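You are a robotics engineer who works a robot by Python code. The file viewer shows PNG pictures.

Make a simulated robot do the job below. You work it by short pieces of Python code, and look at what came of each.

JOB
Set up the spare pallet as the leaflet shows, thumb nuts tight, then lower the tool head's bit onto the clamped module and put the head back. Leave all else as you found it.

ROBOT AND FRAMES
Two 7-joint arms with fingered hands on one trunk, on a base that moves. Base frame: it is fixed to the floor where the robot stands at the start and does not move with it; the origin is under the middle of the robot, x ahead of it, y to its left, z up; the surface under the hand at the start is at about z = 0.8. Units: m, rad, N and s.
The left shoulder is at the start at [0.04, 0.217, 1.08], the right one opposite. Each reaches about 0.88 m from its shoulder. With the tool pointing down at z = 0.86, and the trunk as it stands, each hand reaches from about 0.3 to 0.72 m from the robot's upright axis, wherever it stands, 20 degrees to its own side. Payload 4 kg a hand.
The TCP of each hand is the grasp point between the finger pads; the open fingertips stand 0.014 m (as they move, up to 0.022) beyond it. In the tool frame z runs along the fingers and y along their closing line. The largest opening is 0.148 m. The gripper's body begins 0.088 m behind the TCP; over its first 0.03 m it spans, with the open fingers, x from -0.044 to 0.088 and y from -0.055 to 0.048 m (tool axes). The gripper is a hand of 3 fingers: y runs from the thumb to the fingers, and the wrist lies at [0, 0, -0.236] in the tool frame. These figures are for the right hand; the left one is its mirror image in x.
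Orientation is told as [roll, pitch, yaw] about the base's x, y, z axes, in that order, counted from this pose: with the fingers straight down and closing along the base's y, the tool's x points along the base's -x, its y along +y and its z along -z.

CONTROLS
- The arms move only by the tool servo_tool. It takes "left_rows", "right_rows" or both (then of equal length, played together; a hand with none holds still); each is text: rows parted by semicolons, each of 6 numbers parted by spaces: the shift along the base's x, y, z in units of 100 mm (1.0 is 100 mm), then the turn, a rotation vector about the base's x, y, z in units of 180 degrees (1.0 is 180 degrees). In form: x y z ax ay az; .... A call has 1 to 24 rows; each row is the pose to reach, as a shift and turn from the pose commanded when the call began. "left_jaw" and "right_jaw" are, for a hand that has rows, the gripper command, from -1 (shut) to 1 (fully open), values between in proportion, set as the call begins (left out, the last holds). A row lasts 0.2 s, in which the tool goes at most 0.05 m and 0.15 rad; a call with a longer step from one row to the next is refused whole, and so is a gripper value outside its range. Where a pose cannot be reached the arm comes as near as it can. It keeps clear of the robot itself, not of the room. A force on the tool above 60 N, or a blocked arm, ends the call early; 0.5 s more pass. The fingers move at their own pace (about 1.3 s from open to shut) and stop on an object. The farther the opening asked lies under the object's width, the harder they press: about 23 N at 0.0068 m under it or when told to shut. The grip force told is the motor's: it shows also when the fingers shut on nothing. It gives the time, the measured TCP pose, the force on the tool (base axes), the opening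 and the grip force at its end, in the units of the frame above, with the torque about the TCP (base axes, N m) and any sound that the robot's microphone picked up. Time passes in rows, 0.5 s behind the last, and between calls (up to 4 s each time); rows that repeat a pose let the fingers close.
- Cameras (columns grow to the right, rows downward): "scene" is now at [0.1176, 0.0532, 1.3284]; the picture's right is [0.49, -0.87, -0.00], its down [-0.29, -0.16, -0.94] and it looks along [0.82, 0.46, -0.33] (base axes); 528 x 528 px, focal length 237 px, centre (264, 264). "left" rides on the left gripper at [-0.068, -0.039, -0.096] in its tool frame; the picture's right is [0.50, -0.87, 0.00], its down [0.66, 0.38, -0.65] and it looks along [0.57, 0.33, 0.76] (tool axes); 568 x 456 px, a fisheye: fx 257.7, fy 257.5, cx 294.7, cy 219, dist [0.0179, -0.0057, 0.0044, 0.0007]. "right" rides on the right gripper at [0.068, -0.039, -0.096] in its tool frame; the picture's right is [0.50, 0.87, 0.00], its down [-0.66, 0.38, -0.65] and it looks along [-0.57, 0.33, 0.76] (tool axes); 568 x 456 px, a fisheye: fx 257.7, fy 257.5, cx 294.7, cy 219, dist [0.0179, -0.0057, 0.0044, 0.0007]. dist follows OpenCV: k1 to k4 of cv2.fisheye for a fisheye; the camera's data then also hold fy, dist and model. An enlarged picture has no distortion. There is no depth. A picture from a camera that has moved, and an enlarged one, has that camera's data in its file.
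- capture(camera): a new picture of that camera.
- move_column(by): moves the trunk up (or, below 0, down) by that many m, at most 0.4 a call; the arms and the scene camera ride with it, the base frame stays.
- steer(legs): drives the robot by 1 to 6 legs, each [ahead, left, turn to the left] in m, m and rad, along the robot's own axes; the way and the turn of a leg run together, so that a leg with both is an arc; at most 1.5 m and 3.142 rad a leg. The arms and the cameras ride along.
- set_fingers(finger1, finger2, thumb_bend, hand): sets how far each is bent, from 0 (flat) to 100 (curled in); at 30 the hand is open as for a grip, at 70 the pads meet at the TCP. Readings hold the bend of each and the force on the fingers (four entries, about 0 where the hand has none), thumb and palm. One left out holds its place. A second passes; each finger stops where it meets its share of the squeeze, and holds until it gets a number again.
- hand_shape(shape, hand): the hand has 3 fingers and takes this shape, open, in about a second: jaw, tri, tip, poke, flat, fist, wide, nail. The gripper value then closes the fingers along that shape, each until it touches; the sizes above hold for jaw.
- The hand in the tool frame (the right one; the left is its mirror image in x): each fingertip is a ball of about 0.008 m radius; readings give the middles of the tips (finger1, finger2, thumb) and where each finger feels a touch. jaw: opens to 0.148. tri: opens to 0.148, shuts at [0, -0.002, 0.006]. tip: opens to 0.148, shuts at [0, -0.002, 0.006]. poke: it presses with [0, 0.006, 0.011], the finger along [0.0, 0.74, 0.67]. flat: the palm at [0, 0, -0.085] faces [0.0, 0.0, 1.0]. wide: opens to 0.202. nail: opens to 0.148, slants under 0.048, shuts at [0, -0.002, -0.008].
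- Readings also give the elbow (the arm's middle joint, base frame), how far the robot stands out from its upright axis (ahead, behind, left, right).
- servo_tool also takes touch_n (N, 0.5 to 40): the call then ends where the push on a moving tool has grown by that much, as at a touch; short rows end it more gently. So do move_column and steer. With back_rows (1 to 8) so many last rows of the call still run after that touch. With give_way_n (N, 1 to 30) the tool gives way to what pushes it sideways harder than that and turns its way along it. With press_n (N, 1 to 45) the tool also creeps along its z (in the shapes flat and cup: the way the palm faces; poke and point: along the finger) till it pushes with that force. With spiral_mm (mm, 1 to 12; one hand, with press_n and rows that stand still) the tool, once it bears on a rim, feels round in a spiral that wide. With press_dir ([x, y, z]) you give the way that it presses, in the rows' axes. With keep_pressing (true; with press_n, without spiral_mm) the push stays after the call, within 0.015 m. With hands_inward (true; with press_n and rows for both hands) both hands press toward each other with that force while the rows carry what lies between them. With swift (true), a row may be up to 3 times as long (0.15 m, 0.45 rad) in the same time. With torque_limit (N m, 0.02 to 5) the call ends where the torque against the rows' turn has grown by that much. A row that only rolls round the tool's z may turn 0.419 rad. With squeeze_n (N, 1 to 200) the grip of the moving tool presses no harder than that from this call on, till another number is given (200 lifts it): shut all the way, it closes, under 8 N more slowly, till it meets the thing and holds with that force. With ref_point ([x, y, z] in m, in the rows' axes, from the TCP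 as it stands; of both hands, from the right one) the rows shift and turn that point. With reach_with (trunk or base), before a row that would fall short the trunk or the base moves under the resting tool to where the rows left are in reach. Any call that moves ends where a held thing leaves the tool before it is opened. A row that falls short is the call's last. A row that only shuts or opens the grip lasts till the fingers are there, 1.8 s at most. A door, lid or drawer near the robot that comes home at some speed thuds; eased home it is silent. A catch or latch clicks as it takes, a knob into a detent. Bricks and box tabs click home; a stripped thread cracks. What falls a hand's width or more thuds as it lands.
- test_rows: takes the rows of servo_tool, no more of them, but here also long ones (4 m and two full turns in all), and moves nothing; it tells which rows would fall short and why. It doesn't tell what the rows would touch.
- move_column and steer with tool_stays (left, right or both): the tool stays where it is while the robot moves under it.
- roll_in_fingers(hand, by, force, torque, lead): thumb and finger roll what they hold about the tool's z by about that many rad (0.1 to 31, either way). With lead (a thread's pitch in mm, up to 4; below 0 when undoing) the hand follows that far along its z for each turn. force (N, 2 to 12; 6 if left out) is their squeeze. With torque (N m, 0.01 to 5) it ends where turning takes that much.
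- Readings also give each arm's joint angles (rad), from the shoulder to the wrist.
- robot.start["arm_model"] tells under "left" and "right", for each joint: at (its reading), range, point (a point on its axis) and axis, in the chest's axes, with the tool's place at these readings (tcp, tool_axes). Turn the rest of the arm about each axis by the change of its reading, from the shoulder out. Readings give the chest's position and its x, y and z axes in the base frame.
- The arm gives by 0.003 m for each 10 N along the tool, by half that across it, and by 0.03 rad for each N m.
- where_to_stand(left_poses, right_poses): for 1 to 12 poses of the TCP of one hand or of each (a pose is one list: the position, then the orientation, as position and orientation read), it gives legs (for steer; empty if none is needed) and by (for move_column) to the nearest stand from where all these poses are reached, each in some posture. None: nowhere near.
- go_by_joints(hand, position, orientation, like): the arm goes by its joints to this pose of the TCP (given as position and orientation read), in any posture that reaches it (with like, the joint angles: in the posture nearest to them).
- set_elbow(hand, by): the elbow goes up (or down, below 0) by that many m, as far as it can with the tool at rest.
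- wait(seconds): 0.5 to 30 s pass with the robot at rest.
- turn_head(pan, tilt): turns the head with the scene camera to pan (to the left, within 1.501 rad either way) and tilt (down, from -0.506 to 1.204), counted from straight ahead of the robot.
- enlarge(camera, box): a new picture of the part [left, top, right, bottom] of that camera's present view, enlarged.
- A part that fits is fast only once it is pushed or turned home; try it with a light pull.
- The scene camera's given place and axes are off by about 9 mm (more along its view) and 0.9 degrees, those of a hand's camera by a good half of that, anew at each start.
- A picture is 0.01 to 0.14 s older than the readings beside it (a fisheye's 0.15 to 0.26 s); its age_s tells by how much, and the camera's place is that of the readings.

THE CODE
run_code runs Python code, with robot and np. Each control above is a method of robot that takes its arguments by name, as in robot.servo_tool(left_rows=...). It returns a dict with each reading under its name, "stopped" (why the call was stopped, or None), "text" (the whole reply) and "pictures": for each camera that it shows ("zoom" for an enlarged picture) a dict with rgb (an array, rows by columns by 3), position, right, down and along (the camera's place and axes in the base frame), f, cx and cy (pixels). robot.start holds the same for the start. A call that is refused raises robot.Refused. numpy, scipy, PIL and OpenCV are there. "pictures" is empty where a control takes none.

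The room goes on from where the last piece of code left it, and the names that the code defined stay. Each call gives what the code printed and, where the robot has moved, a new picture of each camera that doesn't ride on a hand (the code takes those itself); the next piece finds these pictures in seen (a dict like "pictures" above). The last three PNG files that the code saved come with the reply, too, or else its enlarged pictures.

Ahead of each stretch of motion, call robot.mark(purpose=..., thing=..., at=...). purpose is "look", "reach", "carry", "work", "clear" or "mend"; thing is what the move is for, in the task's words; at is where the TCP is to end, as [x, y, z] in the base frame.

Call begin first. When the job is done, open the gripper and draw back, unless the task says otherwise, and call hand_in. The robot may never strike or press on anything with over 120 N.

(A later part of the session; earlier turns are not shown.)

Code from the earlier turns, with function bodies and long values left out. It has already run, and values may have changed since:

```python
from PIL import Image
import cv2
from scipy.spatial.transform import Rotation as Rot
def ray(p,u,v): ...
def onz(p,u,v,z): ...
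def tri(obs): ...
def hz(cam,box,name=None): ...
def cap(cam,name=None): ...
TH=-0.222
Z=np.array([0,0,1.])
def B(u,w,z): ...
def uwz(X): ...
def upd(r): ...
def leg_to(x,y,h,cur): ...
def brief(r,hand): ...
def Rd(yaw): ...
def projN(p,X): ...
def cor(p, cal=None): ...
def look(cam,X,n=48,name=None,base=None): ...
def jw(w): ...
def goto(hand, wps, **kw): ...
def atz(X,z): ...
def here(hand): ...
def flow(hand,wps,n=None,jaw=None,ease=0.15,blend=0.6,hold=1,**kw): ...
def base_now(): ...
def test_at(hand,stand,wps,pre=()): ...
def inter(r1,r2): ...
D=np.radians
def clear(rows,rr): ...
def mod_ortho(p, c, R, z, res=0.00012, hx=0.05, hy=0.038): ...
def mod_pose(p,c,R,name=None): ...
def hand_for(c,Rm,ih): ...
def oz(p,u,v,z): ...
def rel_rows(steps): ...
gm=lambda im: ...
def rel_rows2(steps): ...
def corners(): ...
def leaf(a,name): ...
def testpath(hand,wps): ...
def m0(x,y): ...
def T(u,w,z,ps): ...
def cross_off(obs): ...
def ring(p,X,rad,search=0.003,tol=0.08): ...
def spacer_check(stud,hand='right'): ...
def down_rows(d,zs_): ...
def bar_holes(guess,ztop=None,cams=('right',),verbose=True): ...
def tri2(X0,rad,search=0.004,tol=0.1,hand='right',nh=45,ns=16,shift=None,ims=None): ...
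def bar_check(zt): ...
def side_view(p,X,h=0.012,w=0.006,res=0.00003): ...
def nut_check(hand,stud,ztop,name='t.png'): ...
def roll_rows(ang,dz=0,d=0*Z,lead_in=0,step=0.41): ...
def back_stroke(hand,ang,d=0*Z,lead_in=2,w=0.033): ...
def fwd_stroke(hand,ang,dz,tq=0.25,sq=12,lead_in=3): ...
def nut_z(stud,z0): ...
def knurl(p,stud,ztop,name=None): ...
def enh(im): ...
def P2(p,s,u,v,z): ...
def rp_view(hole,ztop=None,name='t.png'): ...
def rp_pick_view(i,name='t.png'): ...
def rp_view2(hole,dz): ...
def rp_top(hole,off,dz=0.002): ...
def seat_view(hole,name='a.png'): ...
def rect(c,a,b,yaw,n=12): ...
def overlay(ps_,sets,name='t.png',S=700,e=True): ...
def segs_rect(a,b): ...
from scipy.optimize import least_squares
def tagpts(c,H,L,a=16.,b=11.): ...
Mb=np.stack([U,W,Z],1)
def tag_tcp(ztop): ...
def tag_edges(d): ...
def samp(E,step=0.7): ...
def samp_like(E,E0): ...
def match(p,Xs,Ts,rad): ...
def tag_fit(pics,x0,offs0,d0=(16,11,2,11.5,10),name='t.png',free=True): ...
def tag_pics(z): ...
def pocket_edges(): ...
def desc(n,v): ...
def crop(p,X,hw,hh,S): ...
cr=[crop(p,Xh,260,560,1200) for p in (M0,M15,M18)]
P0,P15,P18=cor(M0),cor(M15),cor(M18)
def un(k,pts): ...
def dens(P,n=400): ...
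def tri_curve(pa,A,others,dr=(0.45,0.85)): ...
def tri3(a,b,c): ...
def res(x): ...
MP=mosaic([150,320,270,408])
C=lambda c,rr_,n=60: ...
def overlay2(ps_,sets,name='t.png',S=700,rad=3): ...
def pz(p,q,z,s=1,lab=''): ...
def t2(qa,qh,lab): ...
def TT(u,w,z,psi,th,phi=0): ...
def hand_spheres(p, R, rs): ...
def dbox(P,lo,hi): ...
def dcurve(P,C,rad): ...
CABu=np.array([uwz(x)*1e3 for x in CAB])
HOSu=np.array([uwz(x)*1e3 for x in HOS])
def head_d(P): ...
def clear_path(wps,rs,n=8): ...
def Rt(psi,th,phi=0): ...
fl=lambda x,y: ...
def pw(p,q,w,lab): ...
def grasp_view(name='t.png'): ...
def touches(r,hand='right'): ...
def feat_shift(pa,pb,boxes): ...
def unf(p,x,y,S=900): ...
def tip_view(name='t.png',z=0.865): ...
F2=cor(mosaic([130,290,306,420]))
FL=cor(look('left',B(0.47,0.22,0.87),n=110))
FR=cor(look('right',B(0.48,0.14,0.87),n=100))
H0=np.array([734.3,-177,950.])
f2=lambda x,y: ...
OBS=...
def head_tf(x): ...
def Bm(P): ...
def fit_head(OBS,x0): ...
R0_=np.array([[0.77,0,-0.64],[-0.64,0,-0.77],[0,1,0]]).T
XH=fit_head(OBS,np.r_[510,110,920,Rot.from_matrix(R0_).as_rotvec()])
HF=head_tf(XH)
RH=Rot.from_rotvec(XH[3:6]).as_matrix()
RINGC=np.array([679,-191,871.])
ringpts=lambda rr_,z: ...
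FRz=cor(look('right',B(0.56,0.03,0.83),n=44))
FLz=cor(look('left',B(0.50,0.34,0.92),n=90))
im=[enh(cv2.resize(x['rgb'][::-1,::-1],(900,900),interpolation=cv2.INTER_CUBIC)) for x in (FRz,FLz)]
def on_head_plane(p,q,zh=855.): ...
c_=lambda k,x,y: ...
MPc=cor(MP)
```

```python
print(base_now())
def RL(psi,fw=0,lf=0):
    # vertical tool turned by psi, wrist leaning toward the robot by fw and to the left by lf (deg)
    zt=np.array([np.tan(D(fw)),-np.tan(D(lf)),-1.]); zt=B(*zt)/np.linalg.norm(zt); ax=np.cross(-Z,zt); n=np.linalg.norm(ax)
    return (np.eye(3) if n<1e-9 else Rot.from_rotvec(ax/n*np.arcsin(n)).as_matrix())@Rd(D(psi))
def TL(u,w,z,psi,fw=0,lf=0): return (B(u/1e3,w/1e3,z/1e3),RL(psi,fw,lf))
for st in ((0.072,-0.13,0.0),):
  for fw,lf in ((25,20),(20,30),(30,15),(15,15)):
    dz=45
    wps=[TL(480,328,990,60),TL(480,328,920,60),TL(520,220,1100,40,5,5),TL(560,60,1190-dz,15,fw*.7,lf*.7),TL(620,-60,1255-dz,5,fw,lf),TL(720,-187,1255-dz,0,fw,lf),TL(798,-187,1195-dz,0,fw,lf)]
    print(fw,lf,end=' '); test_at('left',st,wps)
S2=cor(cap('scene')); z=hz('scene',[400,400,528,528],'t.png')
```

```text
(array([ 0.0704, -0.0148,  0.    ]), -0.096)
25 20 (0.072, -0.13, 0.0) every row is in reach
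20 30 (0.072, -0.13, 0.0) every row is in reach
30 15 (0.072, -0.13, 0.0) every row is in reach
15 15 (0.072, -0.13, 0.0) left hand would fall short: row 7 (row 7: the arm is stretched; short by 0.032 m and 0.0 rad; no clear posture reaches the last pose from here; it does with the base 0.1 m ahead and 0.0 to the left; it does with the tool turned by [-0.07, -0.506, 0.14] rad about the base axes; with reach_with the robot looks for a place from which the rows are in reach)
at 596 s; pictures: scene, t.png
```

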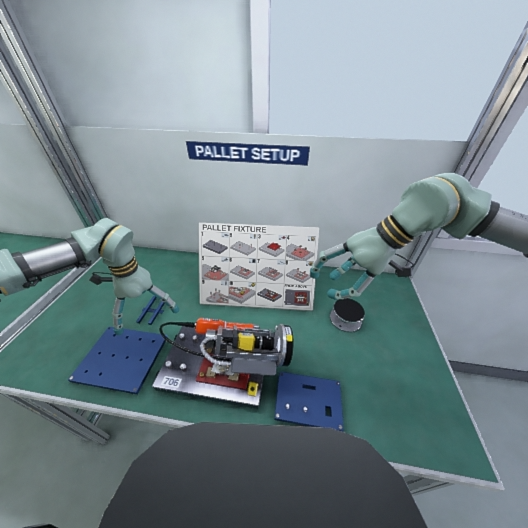

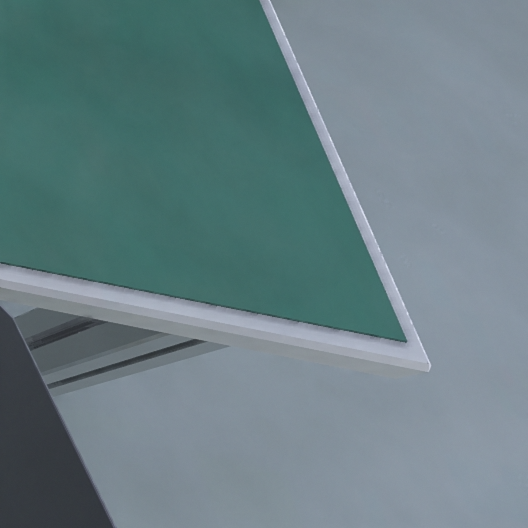

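```python
robot.mark(purpose="mend",thing="tool head",at=list(B(0.480,0.328,0.920)))
b,h=base_now(); c=B(0.072,-0.13,0); leg=leg_to(c[0],c[1],TH,(b[0],b[1],h)); print(leg)
r=upd(robot.steer(legs=[leg],tool_stays='left')); brief(r,'left'); brief(r,'right'); b,h=base_now(); print(uwz(b).round(4),round(h-TH,4))
PAL=np.array([(398,360,826.4),(401.3,69,826.4),(429,247.2,834.4),(430.5,107.5,834.4),(502.3,24.8,812.4),(590.5,362.3,826.4)])
def head_model():
    P=[CABu,HOSu,ringpts(53,855),ringpts(53,882),[(734.3+24*np.cos(a),-177+24*np.sin(a),1073.5) for a in np.linspace(0,6.283,24)],
       [(688,-203.5,1043.3),(688,-152,1043.3),(785,-151,1043.3),(785,-202.5,1043.3),(819.7,-189.3,819),(727,-144,855),(750,-144,855),(761,-155,855),(760,-209.5,855),(702,-119,888),(657,-120,888),(657,-120,996),(702,-119,996)]]
    return np.vstack([np.array(x,float) for x in P])
HM=head_model()
def head_views(x,name='t.png',S=800,cams=('scene','right')):
    P=Bm(head_tf(x)(HM)); out=[]
    for cam in cams:
        b_=cap(cam); q=projN(cor(b_),P); q=q[np.isfinite(q).all(1)]; H_,W_=b_['rgb'].shape[:2]; lo=np.clip(q.min(0),0,[W_,H_]); hi=np.clip(q.max(0),0,[W_,H_]); c=(lo+hi)/2; n=int(min(max(hi-lo)/2+12,H_/2-1))
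        c=np.clip(c,n,[W_-n,H_-n]).round().astype(int); out.append(cor(hz(cam,[int(c[0]-n),int(c[1]-n),int(c[0]+n),int(c[1]+n)])))
    overlay2(out,[(P,(255,0,0)),(Bm(PAL),(0,255,255))],name=name,S=S,rad=2); return out
HVs=head_views(XH)
```

```text
[-0.008188114817268414, -0.13089485106201187, -0.126]
t 599.7 stop: None | left uwz [0.5446 0.4216 0.9621] rpy [-0.001, 0.0, 2.019] F [-0.9, 0.0, -0.1] M [0.01, 0.04, 0.03] w 0.1474 g 0.0 ff [0.1, 0.0, 0.0, 0.0, 0.1, 0.0]
t 599.7 stop: None | right uwz [ 0.5632 -0.2569  1.1289] rpy [0.303, -0.49, 0.627] F [-1.1, -0.2, -0.7] M [0.01, 0.01, 0.0] w 0.0392 g 0.1 ff [0.1, 0.1, 0.0, 0.0, 0.0, 0.0]
[ 0.073 -0.125  0.   ] 0.006
at 600 s; pictures: scene, t.png
```

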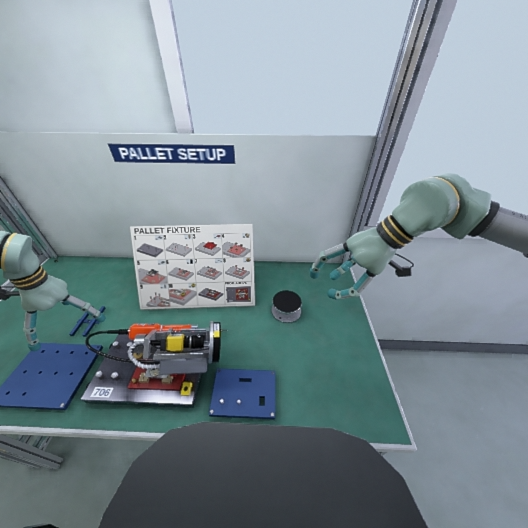

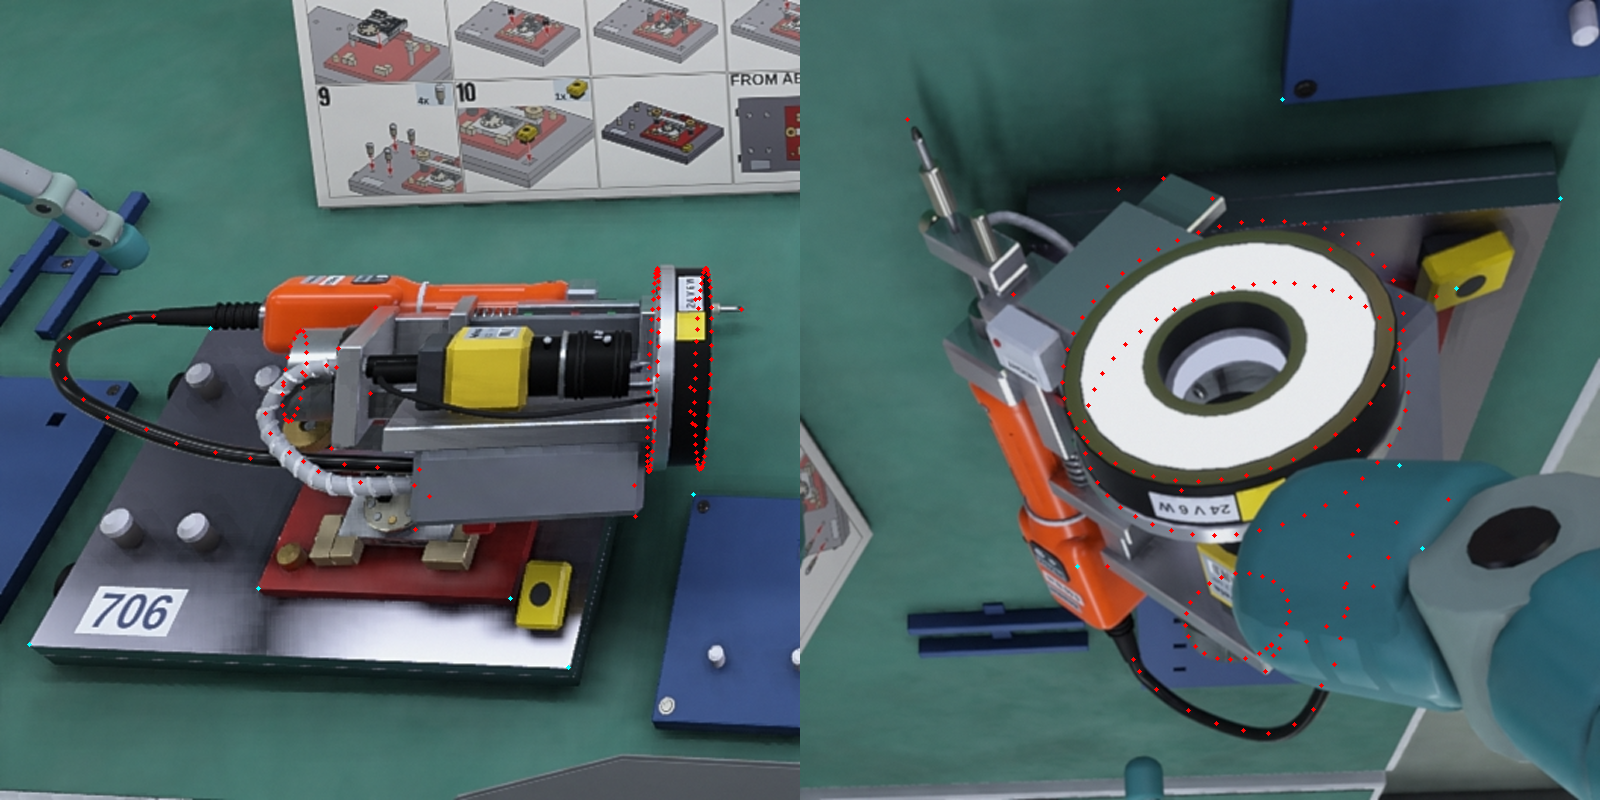

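```python
r=flow('left',[TL(535,405,1000,115),TL(485,340,1000,70),TL(475,331,990,60),TL(475,331,965,60)],jaw=jw(0.050),hold=1,squeeze_n=200)
def cable_view(x,name='t.png'):
    t,R=here('left'); X=t+R@[0,0,0.0]
    a=cor(look('left',X-0.01*Z,n=110)); b=cor(look('scene',X,n=32))
    overlay2((a,b),[(Bm(head_tf(x)(CABu)),(255,0,0)),([atz(t,0.939)],(0,255,0))],S=700,name=name); return a,b
_=cable_view(XH)
```

```text
t 602.4 stop: None | left uwz [0.4742 0.33   0.9668] rpy [0.001, -0.003, 0.825] F [-0.1, -0.4, 0.3] M [-0.02, -0.01, 0.02] w 0.0497 g 0.0 ff [0.0, 0.0, 0.0, 0.0, 0.1, 0.0]
    ["left joints allow a turn about the tool's z of: [2.443, -3.491]"]
   rows 10 cam-tcp [473.8 329.7 967. ] aim [475. 331. 965.]
at 602 s; pictures: scene, t.png
```

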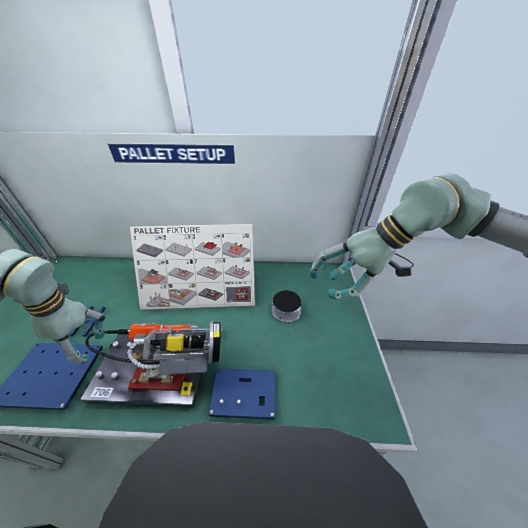

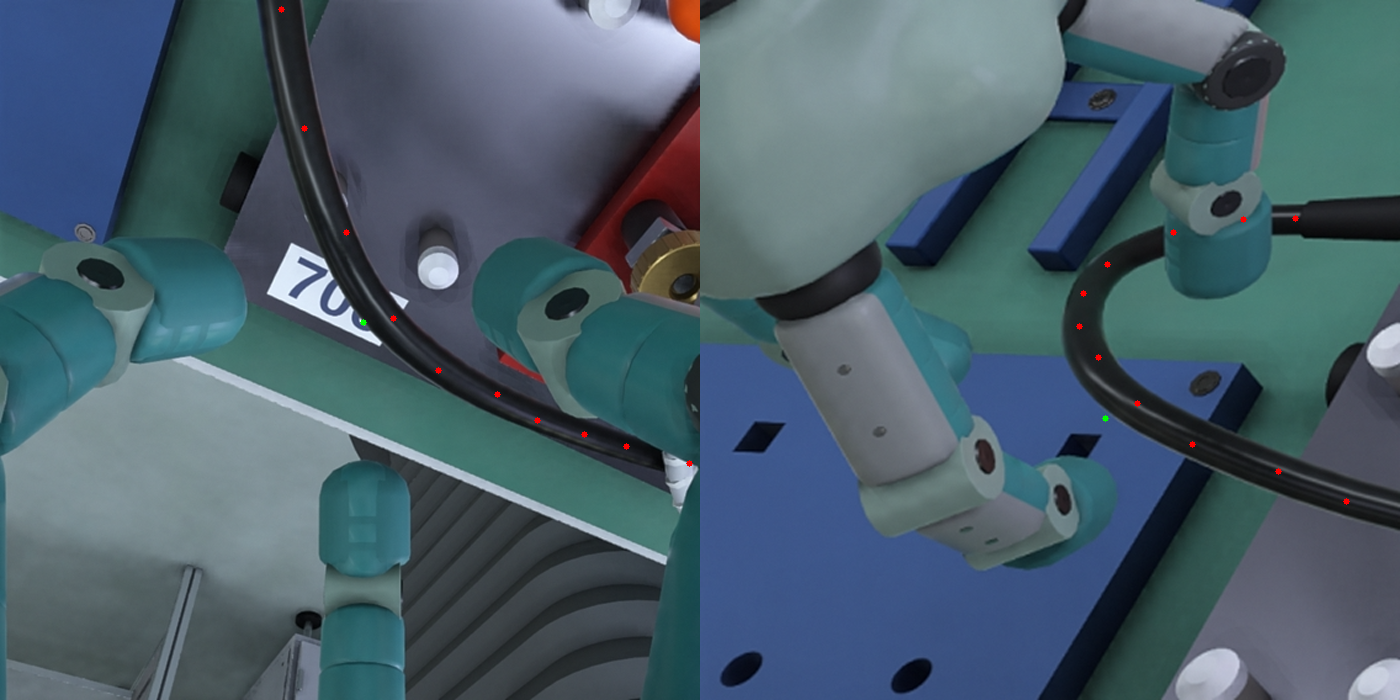

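```python
r=goto('left',[TL(474,331,919,60)],step=0.024); 
r=upd(robot.servo_tool(left_rows='0 0 0 0 0 0; 0 0 0 0 0 0',left_jaw=-1,squeeze_n=200)); brief(r,'left'); touches(r,'left')
_=cable_view(XH)
```

```text
t 604.0 stop: None | left uwz [0.4736 0.3309 0.9196] rpy [0.001, -0.001, 0.825] F [0.7, -0.7, 0.9] M [0.04, 0.01, 0.0] w 0.0501 g 0.2 ff [0.1, 0.1, 0.1, 0.1, 0.0, 0.0]
    ["left joints allow a turn about the tool's z of: [2.618, -3.491]"]
   cam-tcp [473.8 330.2 919.8] [-0.0003 -0.001   1.0464] aim [474. 331. 919.]
t 606.7 stop: None | left uwz [0.474  0.3305 0.9207] rpy [0.001, -0.001, 0.825] F [0.1, -0.3, -0.8] M [-0.02, 0.01, 0.0] w 0.0 g 23.0 ff [0.0, 0.0, 0.1, 0.1, 0.0, 0.0]
    ["left joints allow a turn about the tool's z of: [2.618, -3.491]"]
   tips r [5.4, 6.1, 5.9] [71.0, 71.0, 71.0]
at 607 s; pictures: scene, t.png
```

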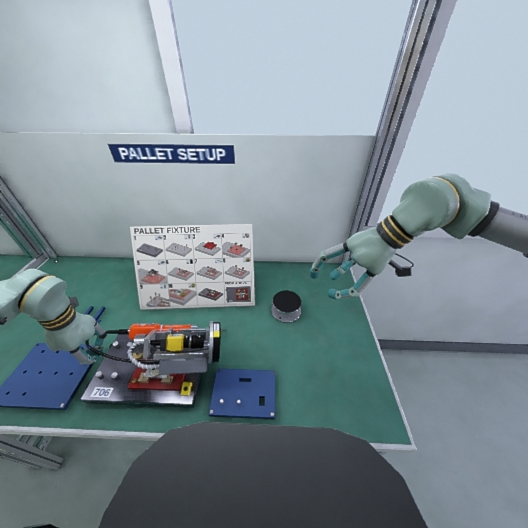

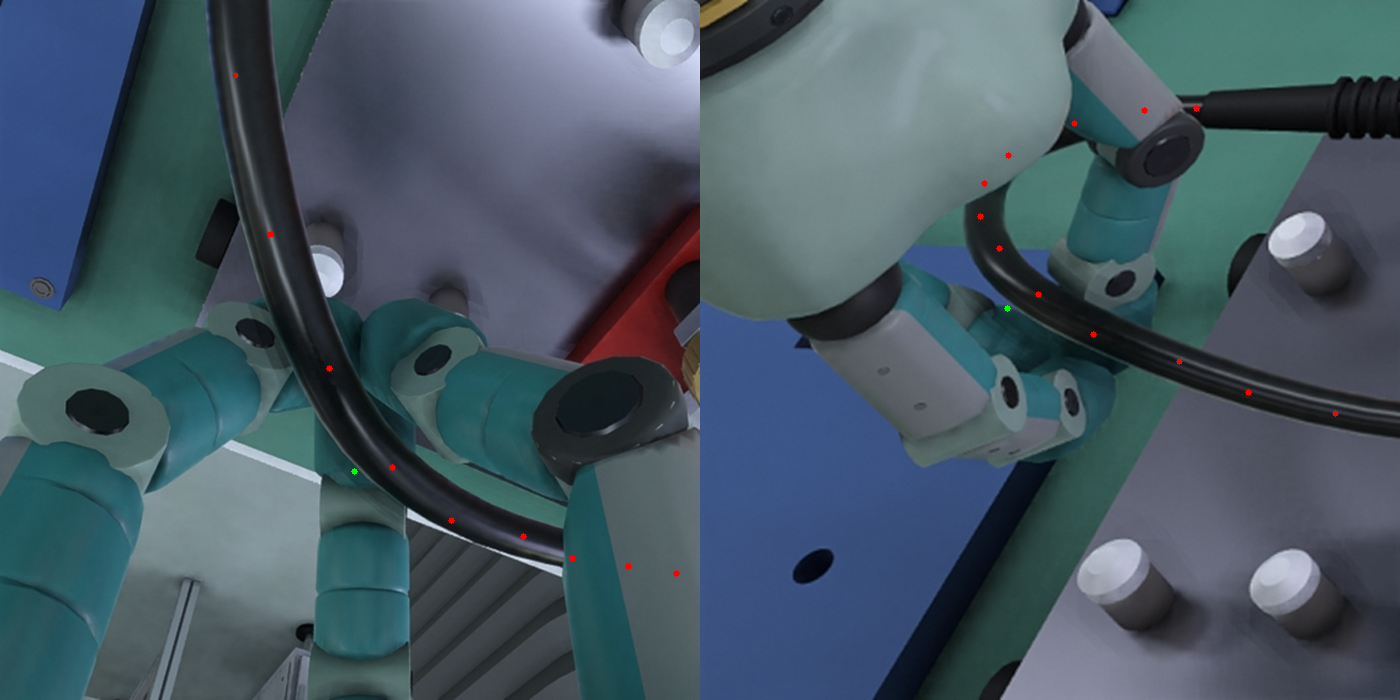

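```python
r=goto('left',[TL(476,330,934,60),TL(497,320,974,58)],step=0.007,hold=2); touches(r,'left'); print('meanF',uwz(r['left_mean force']).round(2))
def two_views(name='t.png',S=850,c=(520,170,900),n=(100,105)):
    a=cor(look('scene',Bm(c)[0],n=n[0])); b=cor(look('right',Bm(c)[0]+B(0,-0.08,-0.03),n=n[1]))
    Image.fromarray(np.hstack([cv2.resize(a['rgb'],(S,S),interpolation=cv2.INTER_CUBIC),cv2.resize(b['rgb'][::-1,::-1],(S,S),interpolation=cv2.INTER_CUBIC)])).save(name); return a,b
VA,VB=two_views(n=(80,85))
```

```text
t 609.0 stop: None | left uwz [0.4981 0.3195 0.9721] rpy [-0.005, 0.008, 0.791] F [-1.0, -5.5, -4.9] M [0.11, 0.03, -0.05] w 0.0 g 23.1 ff [0.0, 0.0, 0.0, 0.1, 0.0, 0.0]
    ["left joints allow a turn about the tool's z of: [2.443, -3.665]"]
   cam-tcp [498.7 318.4 971.7] [-0.0046  0.0091  1.015 ] aim [497. 320. 974.]
   tips r [6.1, 5.2, 7.0] [71.0, 71.0, 70.0]
meanF [ 0.9  -5.47 -5.19]
at 609 s; pictures: scene, t.png
```

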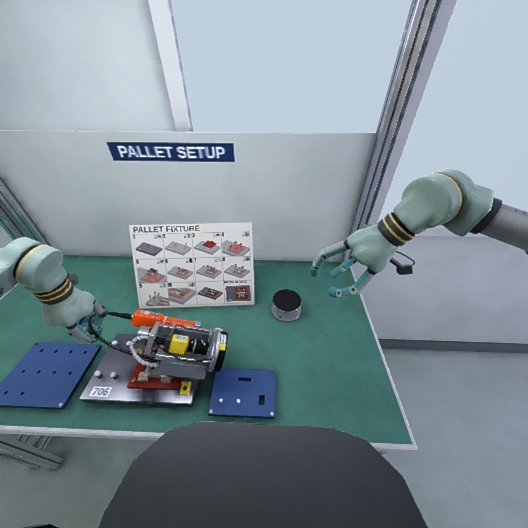

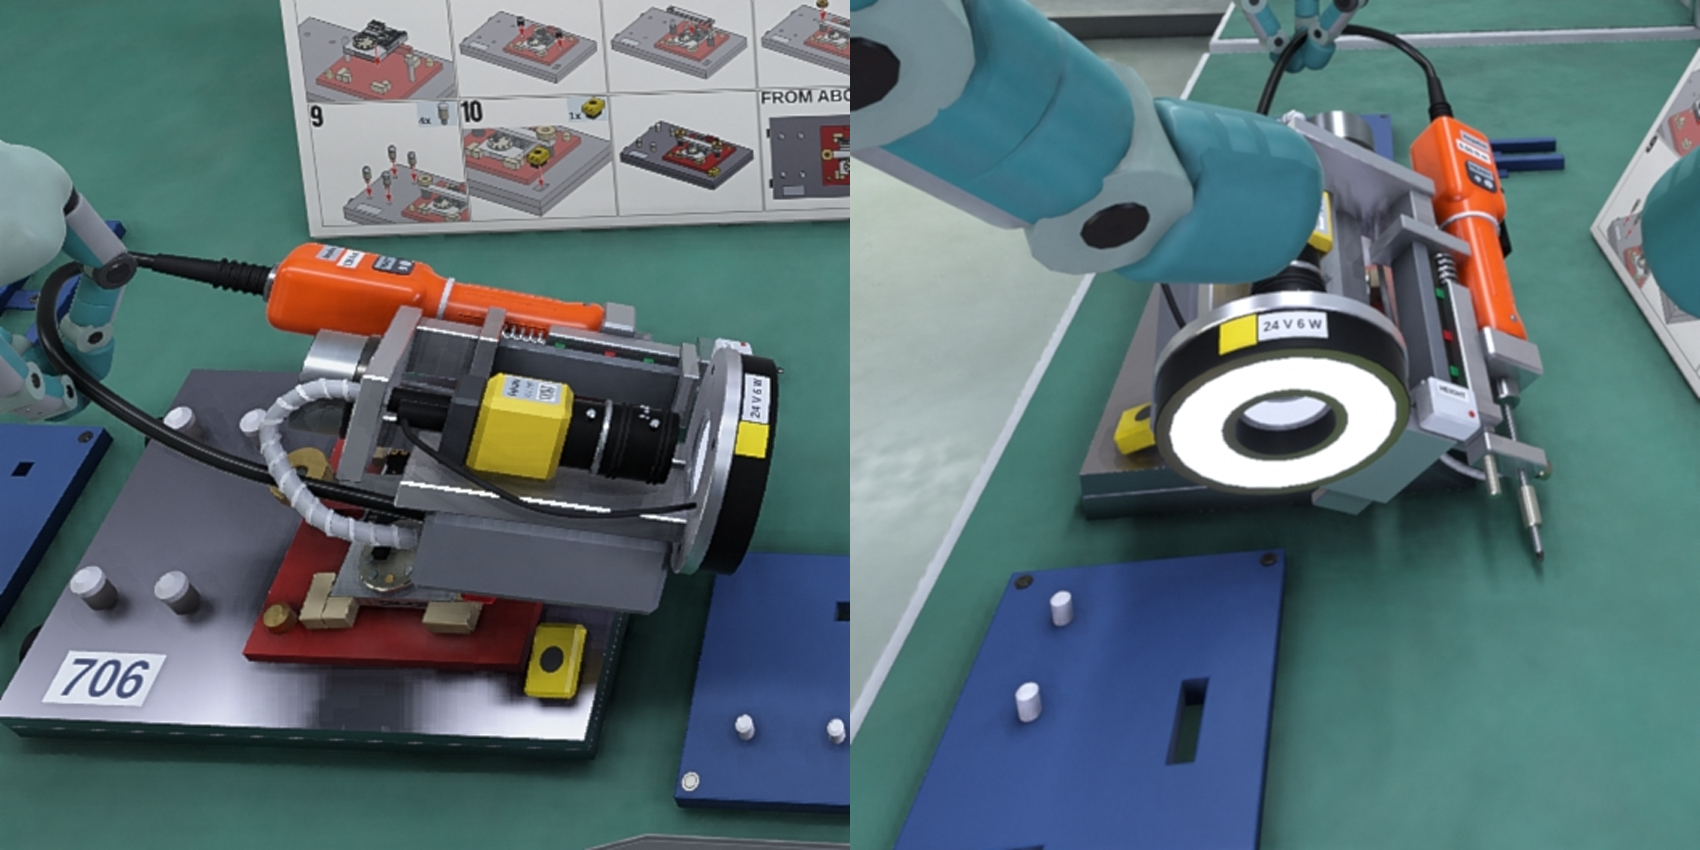

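```python
r=goto('left',[TL(508,285,1015,55)],step=0.008,hold=2); touches(r,'left'); print('meanF',uwz(r['left_mean force']).round(2))
VA,VB=two_views(n=(80,85))
```

```text
t 611.1 stop: None | left uwz [0.5078 0.2885 1.0123] rpy [0.013, -0.002, 0.73] F [-1.7, -4.8, -10.3] M [0.13, -0.03, -0.12] w 0.0 g 23.0 ff [0.0, 0.0, 0.0, 0.1, 28.1, 0.1]
    ["left joints allow a turn about the tool's z of: [2.443, -3.665]"]
   cam-tcp [ 507.2  288.  1012.2] [ 0.0129 -0.0018  0.9521] aim [ 508.  285. 1015.]
   th [-0.9 -5.1  0.3] [ 511.9  285.8 1011.8]
   tips r [6.1, 5.2, 7.0] [71.0, 71.0, 70.0]
meanF [-0.75 -5.43 -9.93]
at 611 s; pictures: scene, t.png
```

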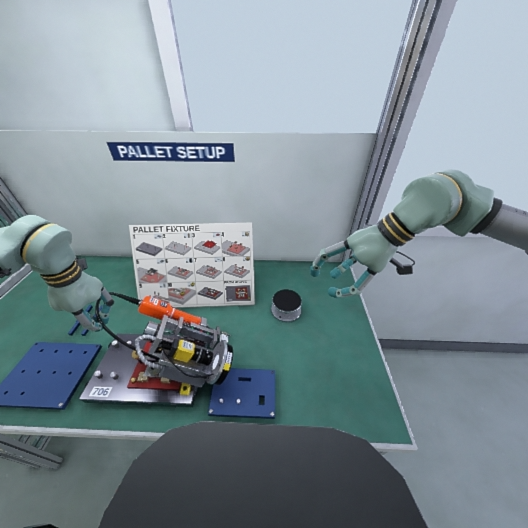

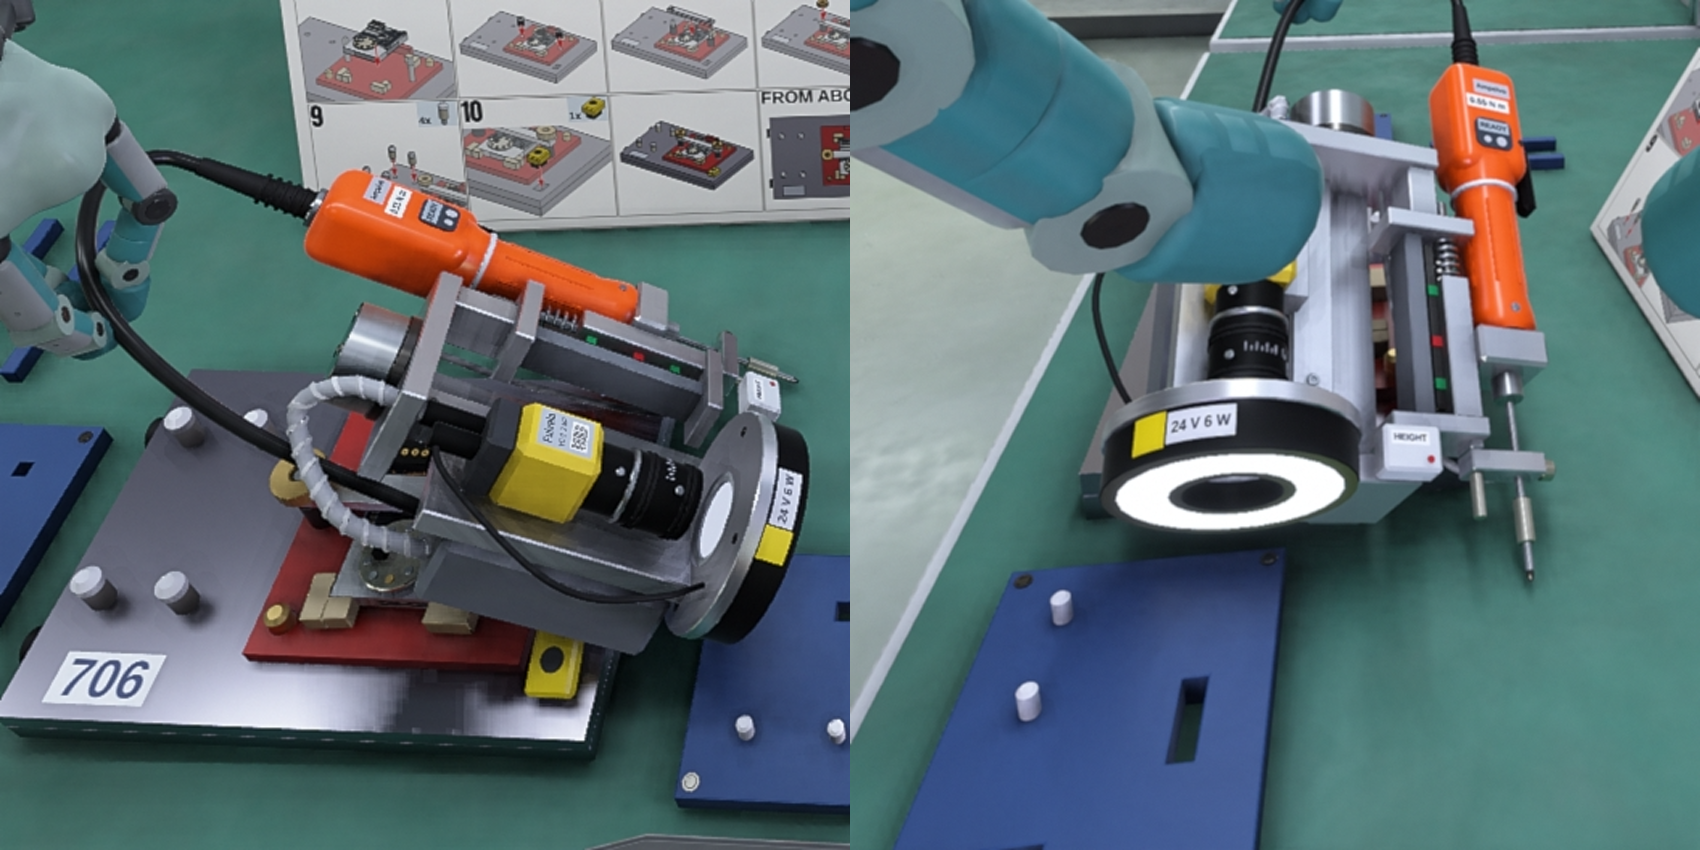

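```python
FE=dict(pBRt=(785,-202.5,1043.3),pBRb=(785,-202.5,1033.3),pFRt=(688.1,-203.5,1043.3),pFRb=(688.2,-203.8,1033.3),pFLt=(687.6,-152,1043.3),sRing=(645.8,-215.4,881.2),cin=(645.5,-184.6,882.7),dscr=(824.7,-208.3,938.2),bit=(819.7,-189.3,819),side=(660.1,-170.8,1012.7),dtop=(820,-191,1114),batFL=(657,-120,996),batFLb=(657,-120,888))
def obs(p,L,S=850,flip=False):
    s=p['rgb'].shape[0]/S
    return [(p,unf(p,x-S,y,S) if flip else (x*s-.5,y*s-.5),FE[k]) for k,(x,y) in L.items()]
KEY=dict(bit=(819.7,-189.3,819),gF=(727,-144,855),gB=(750,-144,855),fBL=(761,-155,855),batBLb=(702,-119,888),batFLb=(657,-120,888),batBLt=(702,-119,996),batFLt=(657,-120,996),switch=(673.6,-108,966),feeder=(820,-167,872),com=(731,-176,950))
def report(x):
    f=head_tf(x); Rr=Rot.from_rotvec(x[3:6]).as_matrix(); ax=Rr[:,2]
    print('axis',ax.round(2),'alpha',np.degrees(np.arcsin(ax[2])).round(1),'down in head',(-Rr[2]).round(2),'head u',Rr[:,0].round(2))
    print({k:f(v).round(0).tolist() for k,v in KEY.items()}); rp=f(ringpts(53,855)); print('ring low',rp[rp[:,2].argmin()].round(0))
    t,R=here('left'); Cc=np.vstack([a+(b-a)*np.linspace(0,1,8)[:,None] for a,b in zip(CABu[:-1],CABu[1:])]); i=np.linalg.norm(f(Cc)-uwz(t)*1e3,axis=1).argmin(); tv=f(Cc[min(i+3,len(Cc)-1)])-f(Cc[i-3])
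    print('grip at head',Cc[i].round(0),'off',(f(Cc[i])-uwz(t)*1e3).round(0),'bar dir',(tv/np.linalg.norm(tv)).round(2))
XH=fit_head(obs(VA,dict(pBRt=(445,271),pBRb=(462,277),pFRt=(389,394),pFRb=(409,403),pFLt=(358,478),sRing=(735,539),cin=(700,586),dscr=(624,288),bit=(800,382),side=(418,511)))+obs(VB,dict(bit=(1530,581),dscr=(1517,306),pBRt=(1440,150)),flip=True),XH); report(XH)
```

```text
res mm [-3.7  1.8 -2.8  2.   4.  -0.   5.  -1.6 -2.5 -0.3 -2.2  0.5 -0.8  0.3  6.4 -0.   0.9 -0.6  1.9 -0.7  0.1  0.5 -3.  -6.9  5.   1.5]
axis [-0.03  0.85  0.53] alpha 32.3 down in head [ 0.31  0.79 -0.53] head u [ 0.92  0.23 -0.31]
{'bit': [614.0, -2.0, 806.0], 'gF': [510.0, 29.0, 818.0], 'gB': [531.0, 34.0, 811.0], 'fBL': [545.0, 32.0, 816.0], 'batBLb': [476.0, 64.0, 824.0], 'batFLb': [435.0, 53.0, 838.0], 'batBLt': [473.0, 155.0, 881.0], 'batFLt': [432.0, 144.0, 896.0], 'switch': [443.0, 128.0, 865.0], 'feeder': [604.0, 54.0, 817.0], 'com': [523.0, 95.0, 893.0]}
ring low [482.  24. 825.]
grip at head [ 724. -174. 1174.] off [ 2. -4.  1.] bar dir [0.72 0.55 0.41]
at 611 s; pictures: none, as the robot has not moved
```

```python
r=goto('left',[TL(510,250,1050,45),TL(512,200,1090,35,3,3)],step=0.009,hold=2); touches(r,'left'); print('meanF',uwz(r['left_mean force']).round(2))
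VA,VB=two_views(c=(520,100,940),n=(80,95))
```

```text
t 614.4 stop: None | left uwz [0.5108 0.2002 1.093 ] rpy [-0.073, -0.02, 0.392] F [-2.4, -1.0, -10.6] M [0.21, -0.07, -0.11] w 0.0 g 23.5 ff [0.0, 0.0, 0.1, 0.0, 1.7, 0.0]
    ["left joints allow a turn about the tool's z of: [2.269, -4.189]"]
   cam-tcp [ 511.2  199.5 1092.9] [-0.0738 -0.02    0.6139] aim [ 512.  200. 1090.]
   th [ -1.9 -12.  -13.7] [ 518.8  191.4 1107.5]
   tips r [6.9, 4.3, 7.0] [71.0, 71.0, 70.0]
meanF [-1.9  -1.49 -9.45]
at 614 s; pictures: scene, t.png
```

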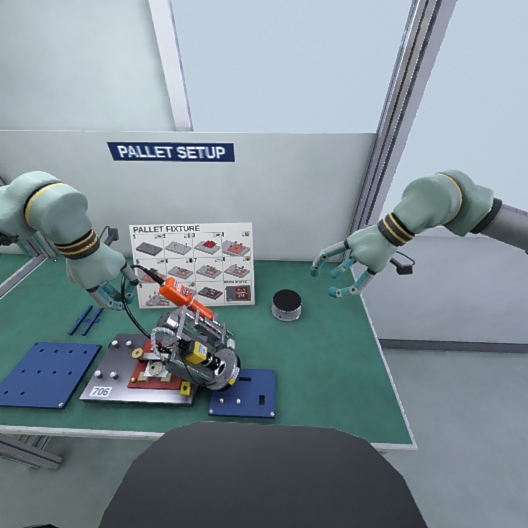

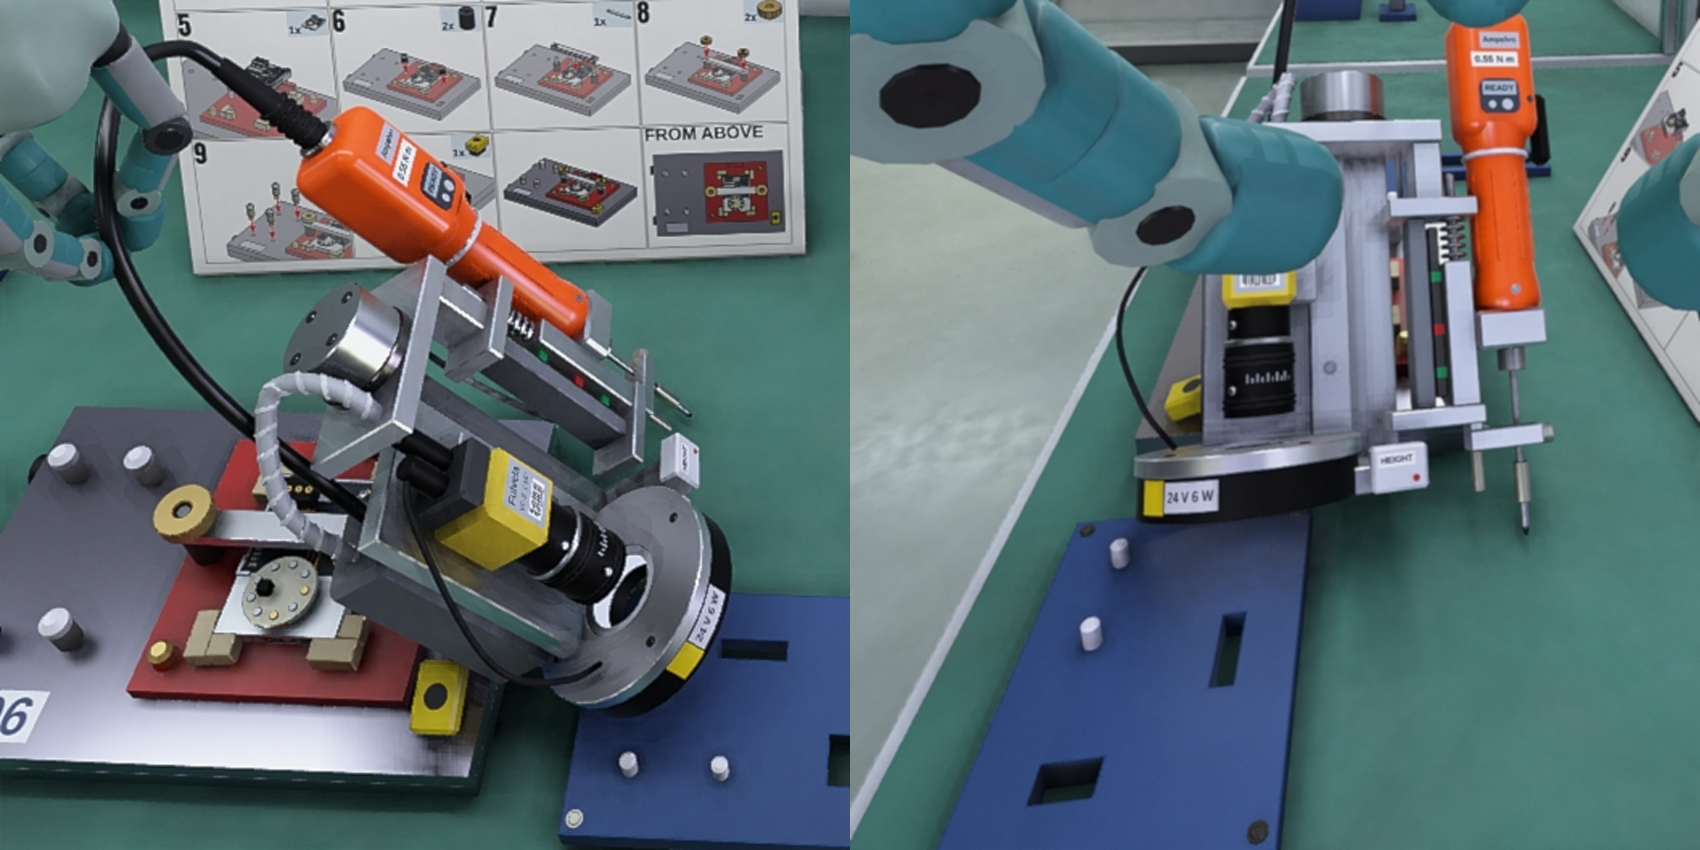

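```python
XH=fit_head(obs(VA,dict(pBRt=(432,255),pBRb=(447,267),pFRt=(391,418),pFRb=(412,427),pFLt=(313,467),sRing=(651,641),cin=(600,667),dscr=(583,298),bit=(691,415),side=(378,543),dtop=(317,141)))+obs(VB,dict(bit=(1526,534),dscr=(1516,289),pBRt=(1440,122)),flip=True),XH); report(XH)
_=cable_view(XH,'a.png')
```

```text
res mm [-1.5  0.4 -1.6 -0.4  1.3  0.8 -0.3  1.3 -1.8  0.5  0.2 -0.1 -0.3 -2.   1.6 -0.  -0.1  1.   0.9 -3.3  0.1 -2.5  0.1 -0.5 -3.6 -4.9  3.1  4.1]
axis [-0.03  0.55  0.83] alpha 56.4 down in head [ 0.06  0.55 -0.83] head u [ 0.99  0.15 -0.06]
{'bit': [615.0, -5.0, 806.0], 'gF': [516.0, 38.0, 816.0], 'gB': [538.0, 41.0, 815.0], 'fBL': [551.0, 34.0, 820.0], 'batBLb': [486.0, 73.0, 831.0], 'batFLb': [442.0, 65.0, 835.0], 'batBLt': [482.0, 132.0, 921.0], 'batFLt': [438.0, 125.0, 925.0], 'switch': [454.0, 121.0, 892.0], 'feeder': [611.0, 42.0, 837.0], 'com': [521.0, 65.0, 913.0]}
ring low [473.  36. 815.]
grip at head [ 724. -174. 1174.] off [ -4. -11.   6.] bar dir [0.69 0.19 0.7 ]
at 614 s; pictures: a.png
```

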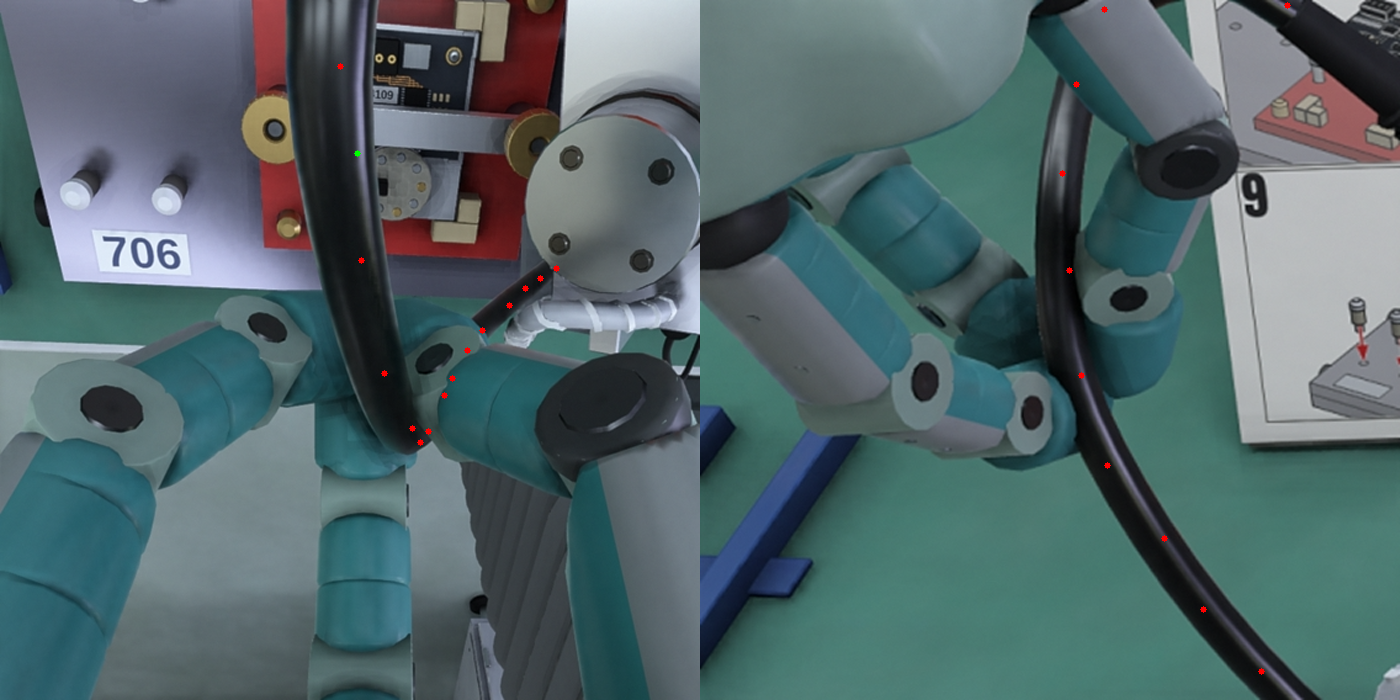

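```python
r=goto('left',[TL(507,150,1120,27,7,6),TL(503,90,1142,20,11,9),TL(508,35,1160,14,15,12)],step=0.011,hold=2); touches(r,'left'); print('meanF',uwz(r['left_mean force']).round(2))
VA,VB=two_views(c=(530,30,960),n=(85,105))
```

```text
t 618.5 stop: None | left uwz [0.5094 0.037  1.1623] rpy [-0.271, -0.193, 0.053] F [-2.1, 1.4, -3.4] M [0.02, -0.02, -0.07] w 0.0 g 22.4 ff [0.0, 1.7, 0.0, 0.0, 0.0, 0.0]
    ["left joints allow a turn about the tool's z of: [2.618, -4.189]"]
   cam-tcp [ 509.5   35.6 1162. ] [-0.2709 -0.1945  0.2748] aim [ 508.   35. 1160.]
   f2 [14.8  8.4 -6.1] [ 492.2   40.8 1162.7]
   tips r [8.5, 7.7, 7.3] [71.0, 72.0, 70.0]
meanF [-1.9   0.68 -3.87]
at 619 s; pictures: scene, t.png
```

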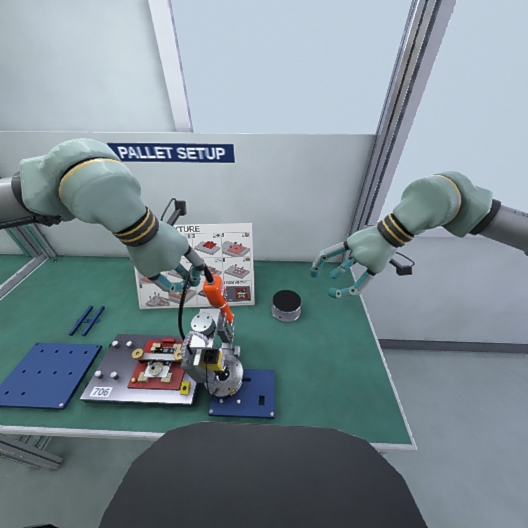

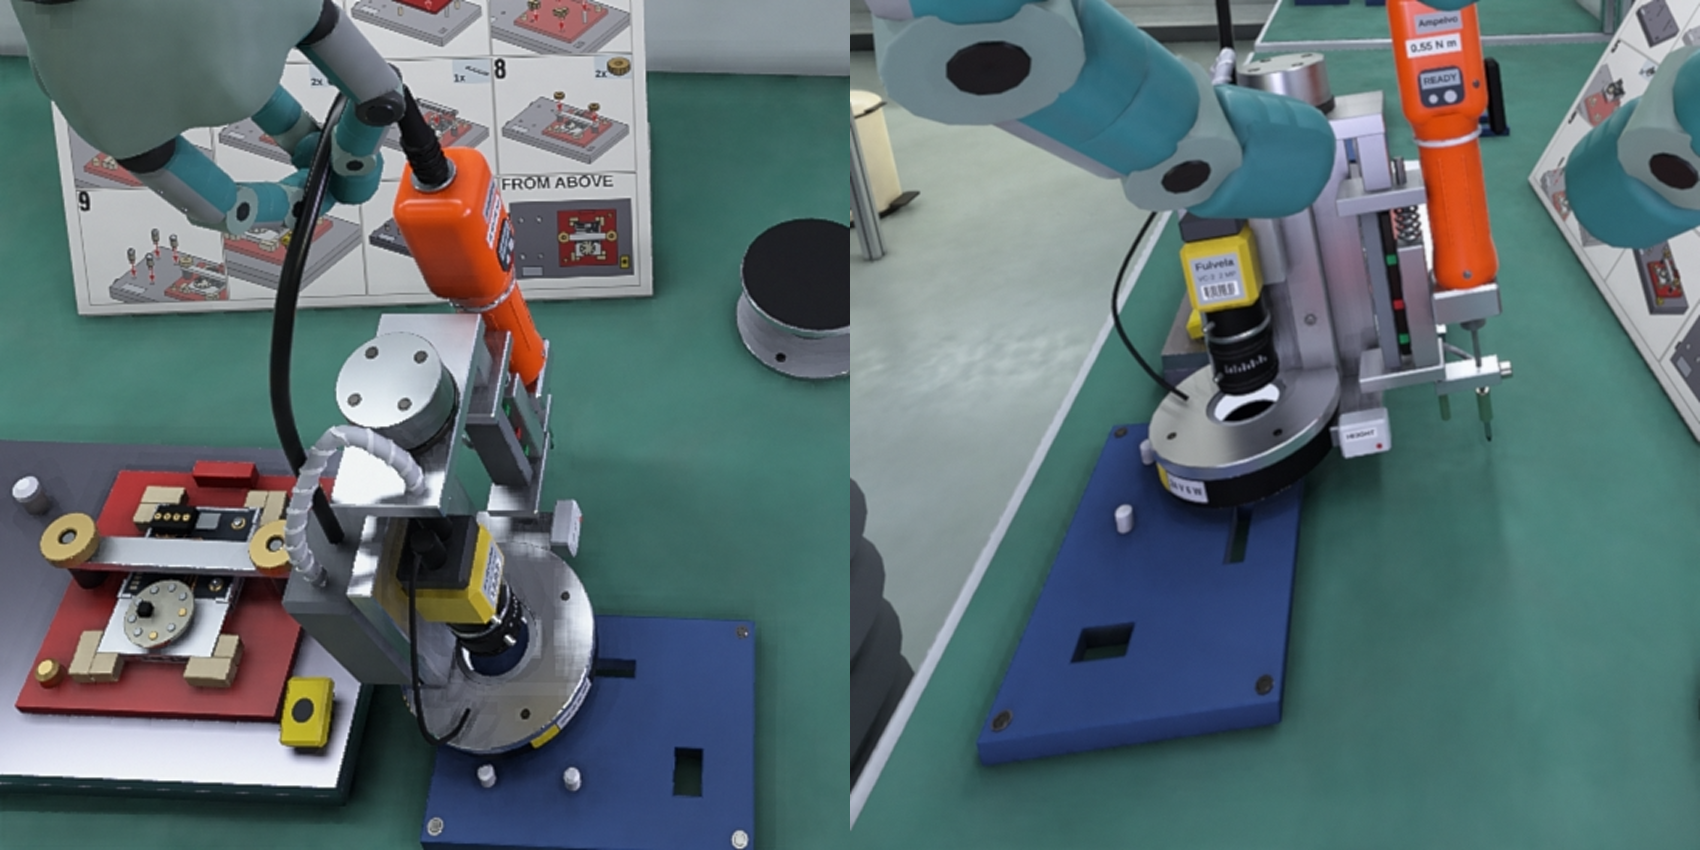

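```python
XH=fit_head(obs(VA,dict(pBRt=(479,314),pFRt=(443,503),pFRb=(446,515),sRing=(525,714),cin=(467,712),side=(381,565),dtop=(434,173)))+obs(VB,dict(bit=(1490,441),dscr=(1467,275),pBRt=(1383,113),sRing=(1171,436),cin=(1186,398)),flip=True),np.r_[520,10,915,0,0,0.1]); report(XH)
t,R=here('left'); a=cor(look('left',t,n=150)); b=cor(look('right',t,n=50))
overlay2((a,b),[(Bm(head_tf(XH)(CABu)),(255,0,0))],S=750)
```

```text
res mm [-0.3  0.7 -0.4  0.1  1.1 -1.4  0.6 -0.8  0.4 -0.8 -2.3 13.1  0.2  0.   1.2  0.2 -6.1 -4.5  1.5 -0.1 -0.5  0.2  0.5  0.7]
axis [-0.12  0.08  0.99] alpha 81.6 down in head [-0.12  0.08 -0.99] head u [ 0.99 -0.    0.12]
{'bit': [616.0, -6.0, 802.0], 'gF': [520.0, 43.0, 823.0], 'gB': [543.0, 43.0, 825.0], 'fBL': [553.0, 32.0, 828.0], 'batBLb': [491.0, 71.0, 850.0], 'batFLb': [447.0, 70.0, 845.0], 'batBLt': [479.0, 80.0, 957.0], 'batFLt': [434.0, 79.0, 952.0], 'switch': [454.0, 88.0, 923.0], 'feeder': [610.0, 21.0, 852.0], 'com': [512.0, 19.0, 920.0]}
ring low [429.  26. 813.]
grip at head [ 754. -182. 1196.] off [-4. -2.  4.] bar dir [ 0.86 -0.12  0.5 ]
at 619 s; pictures: t.png
```

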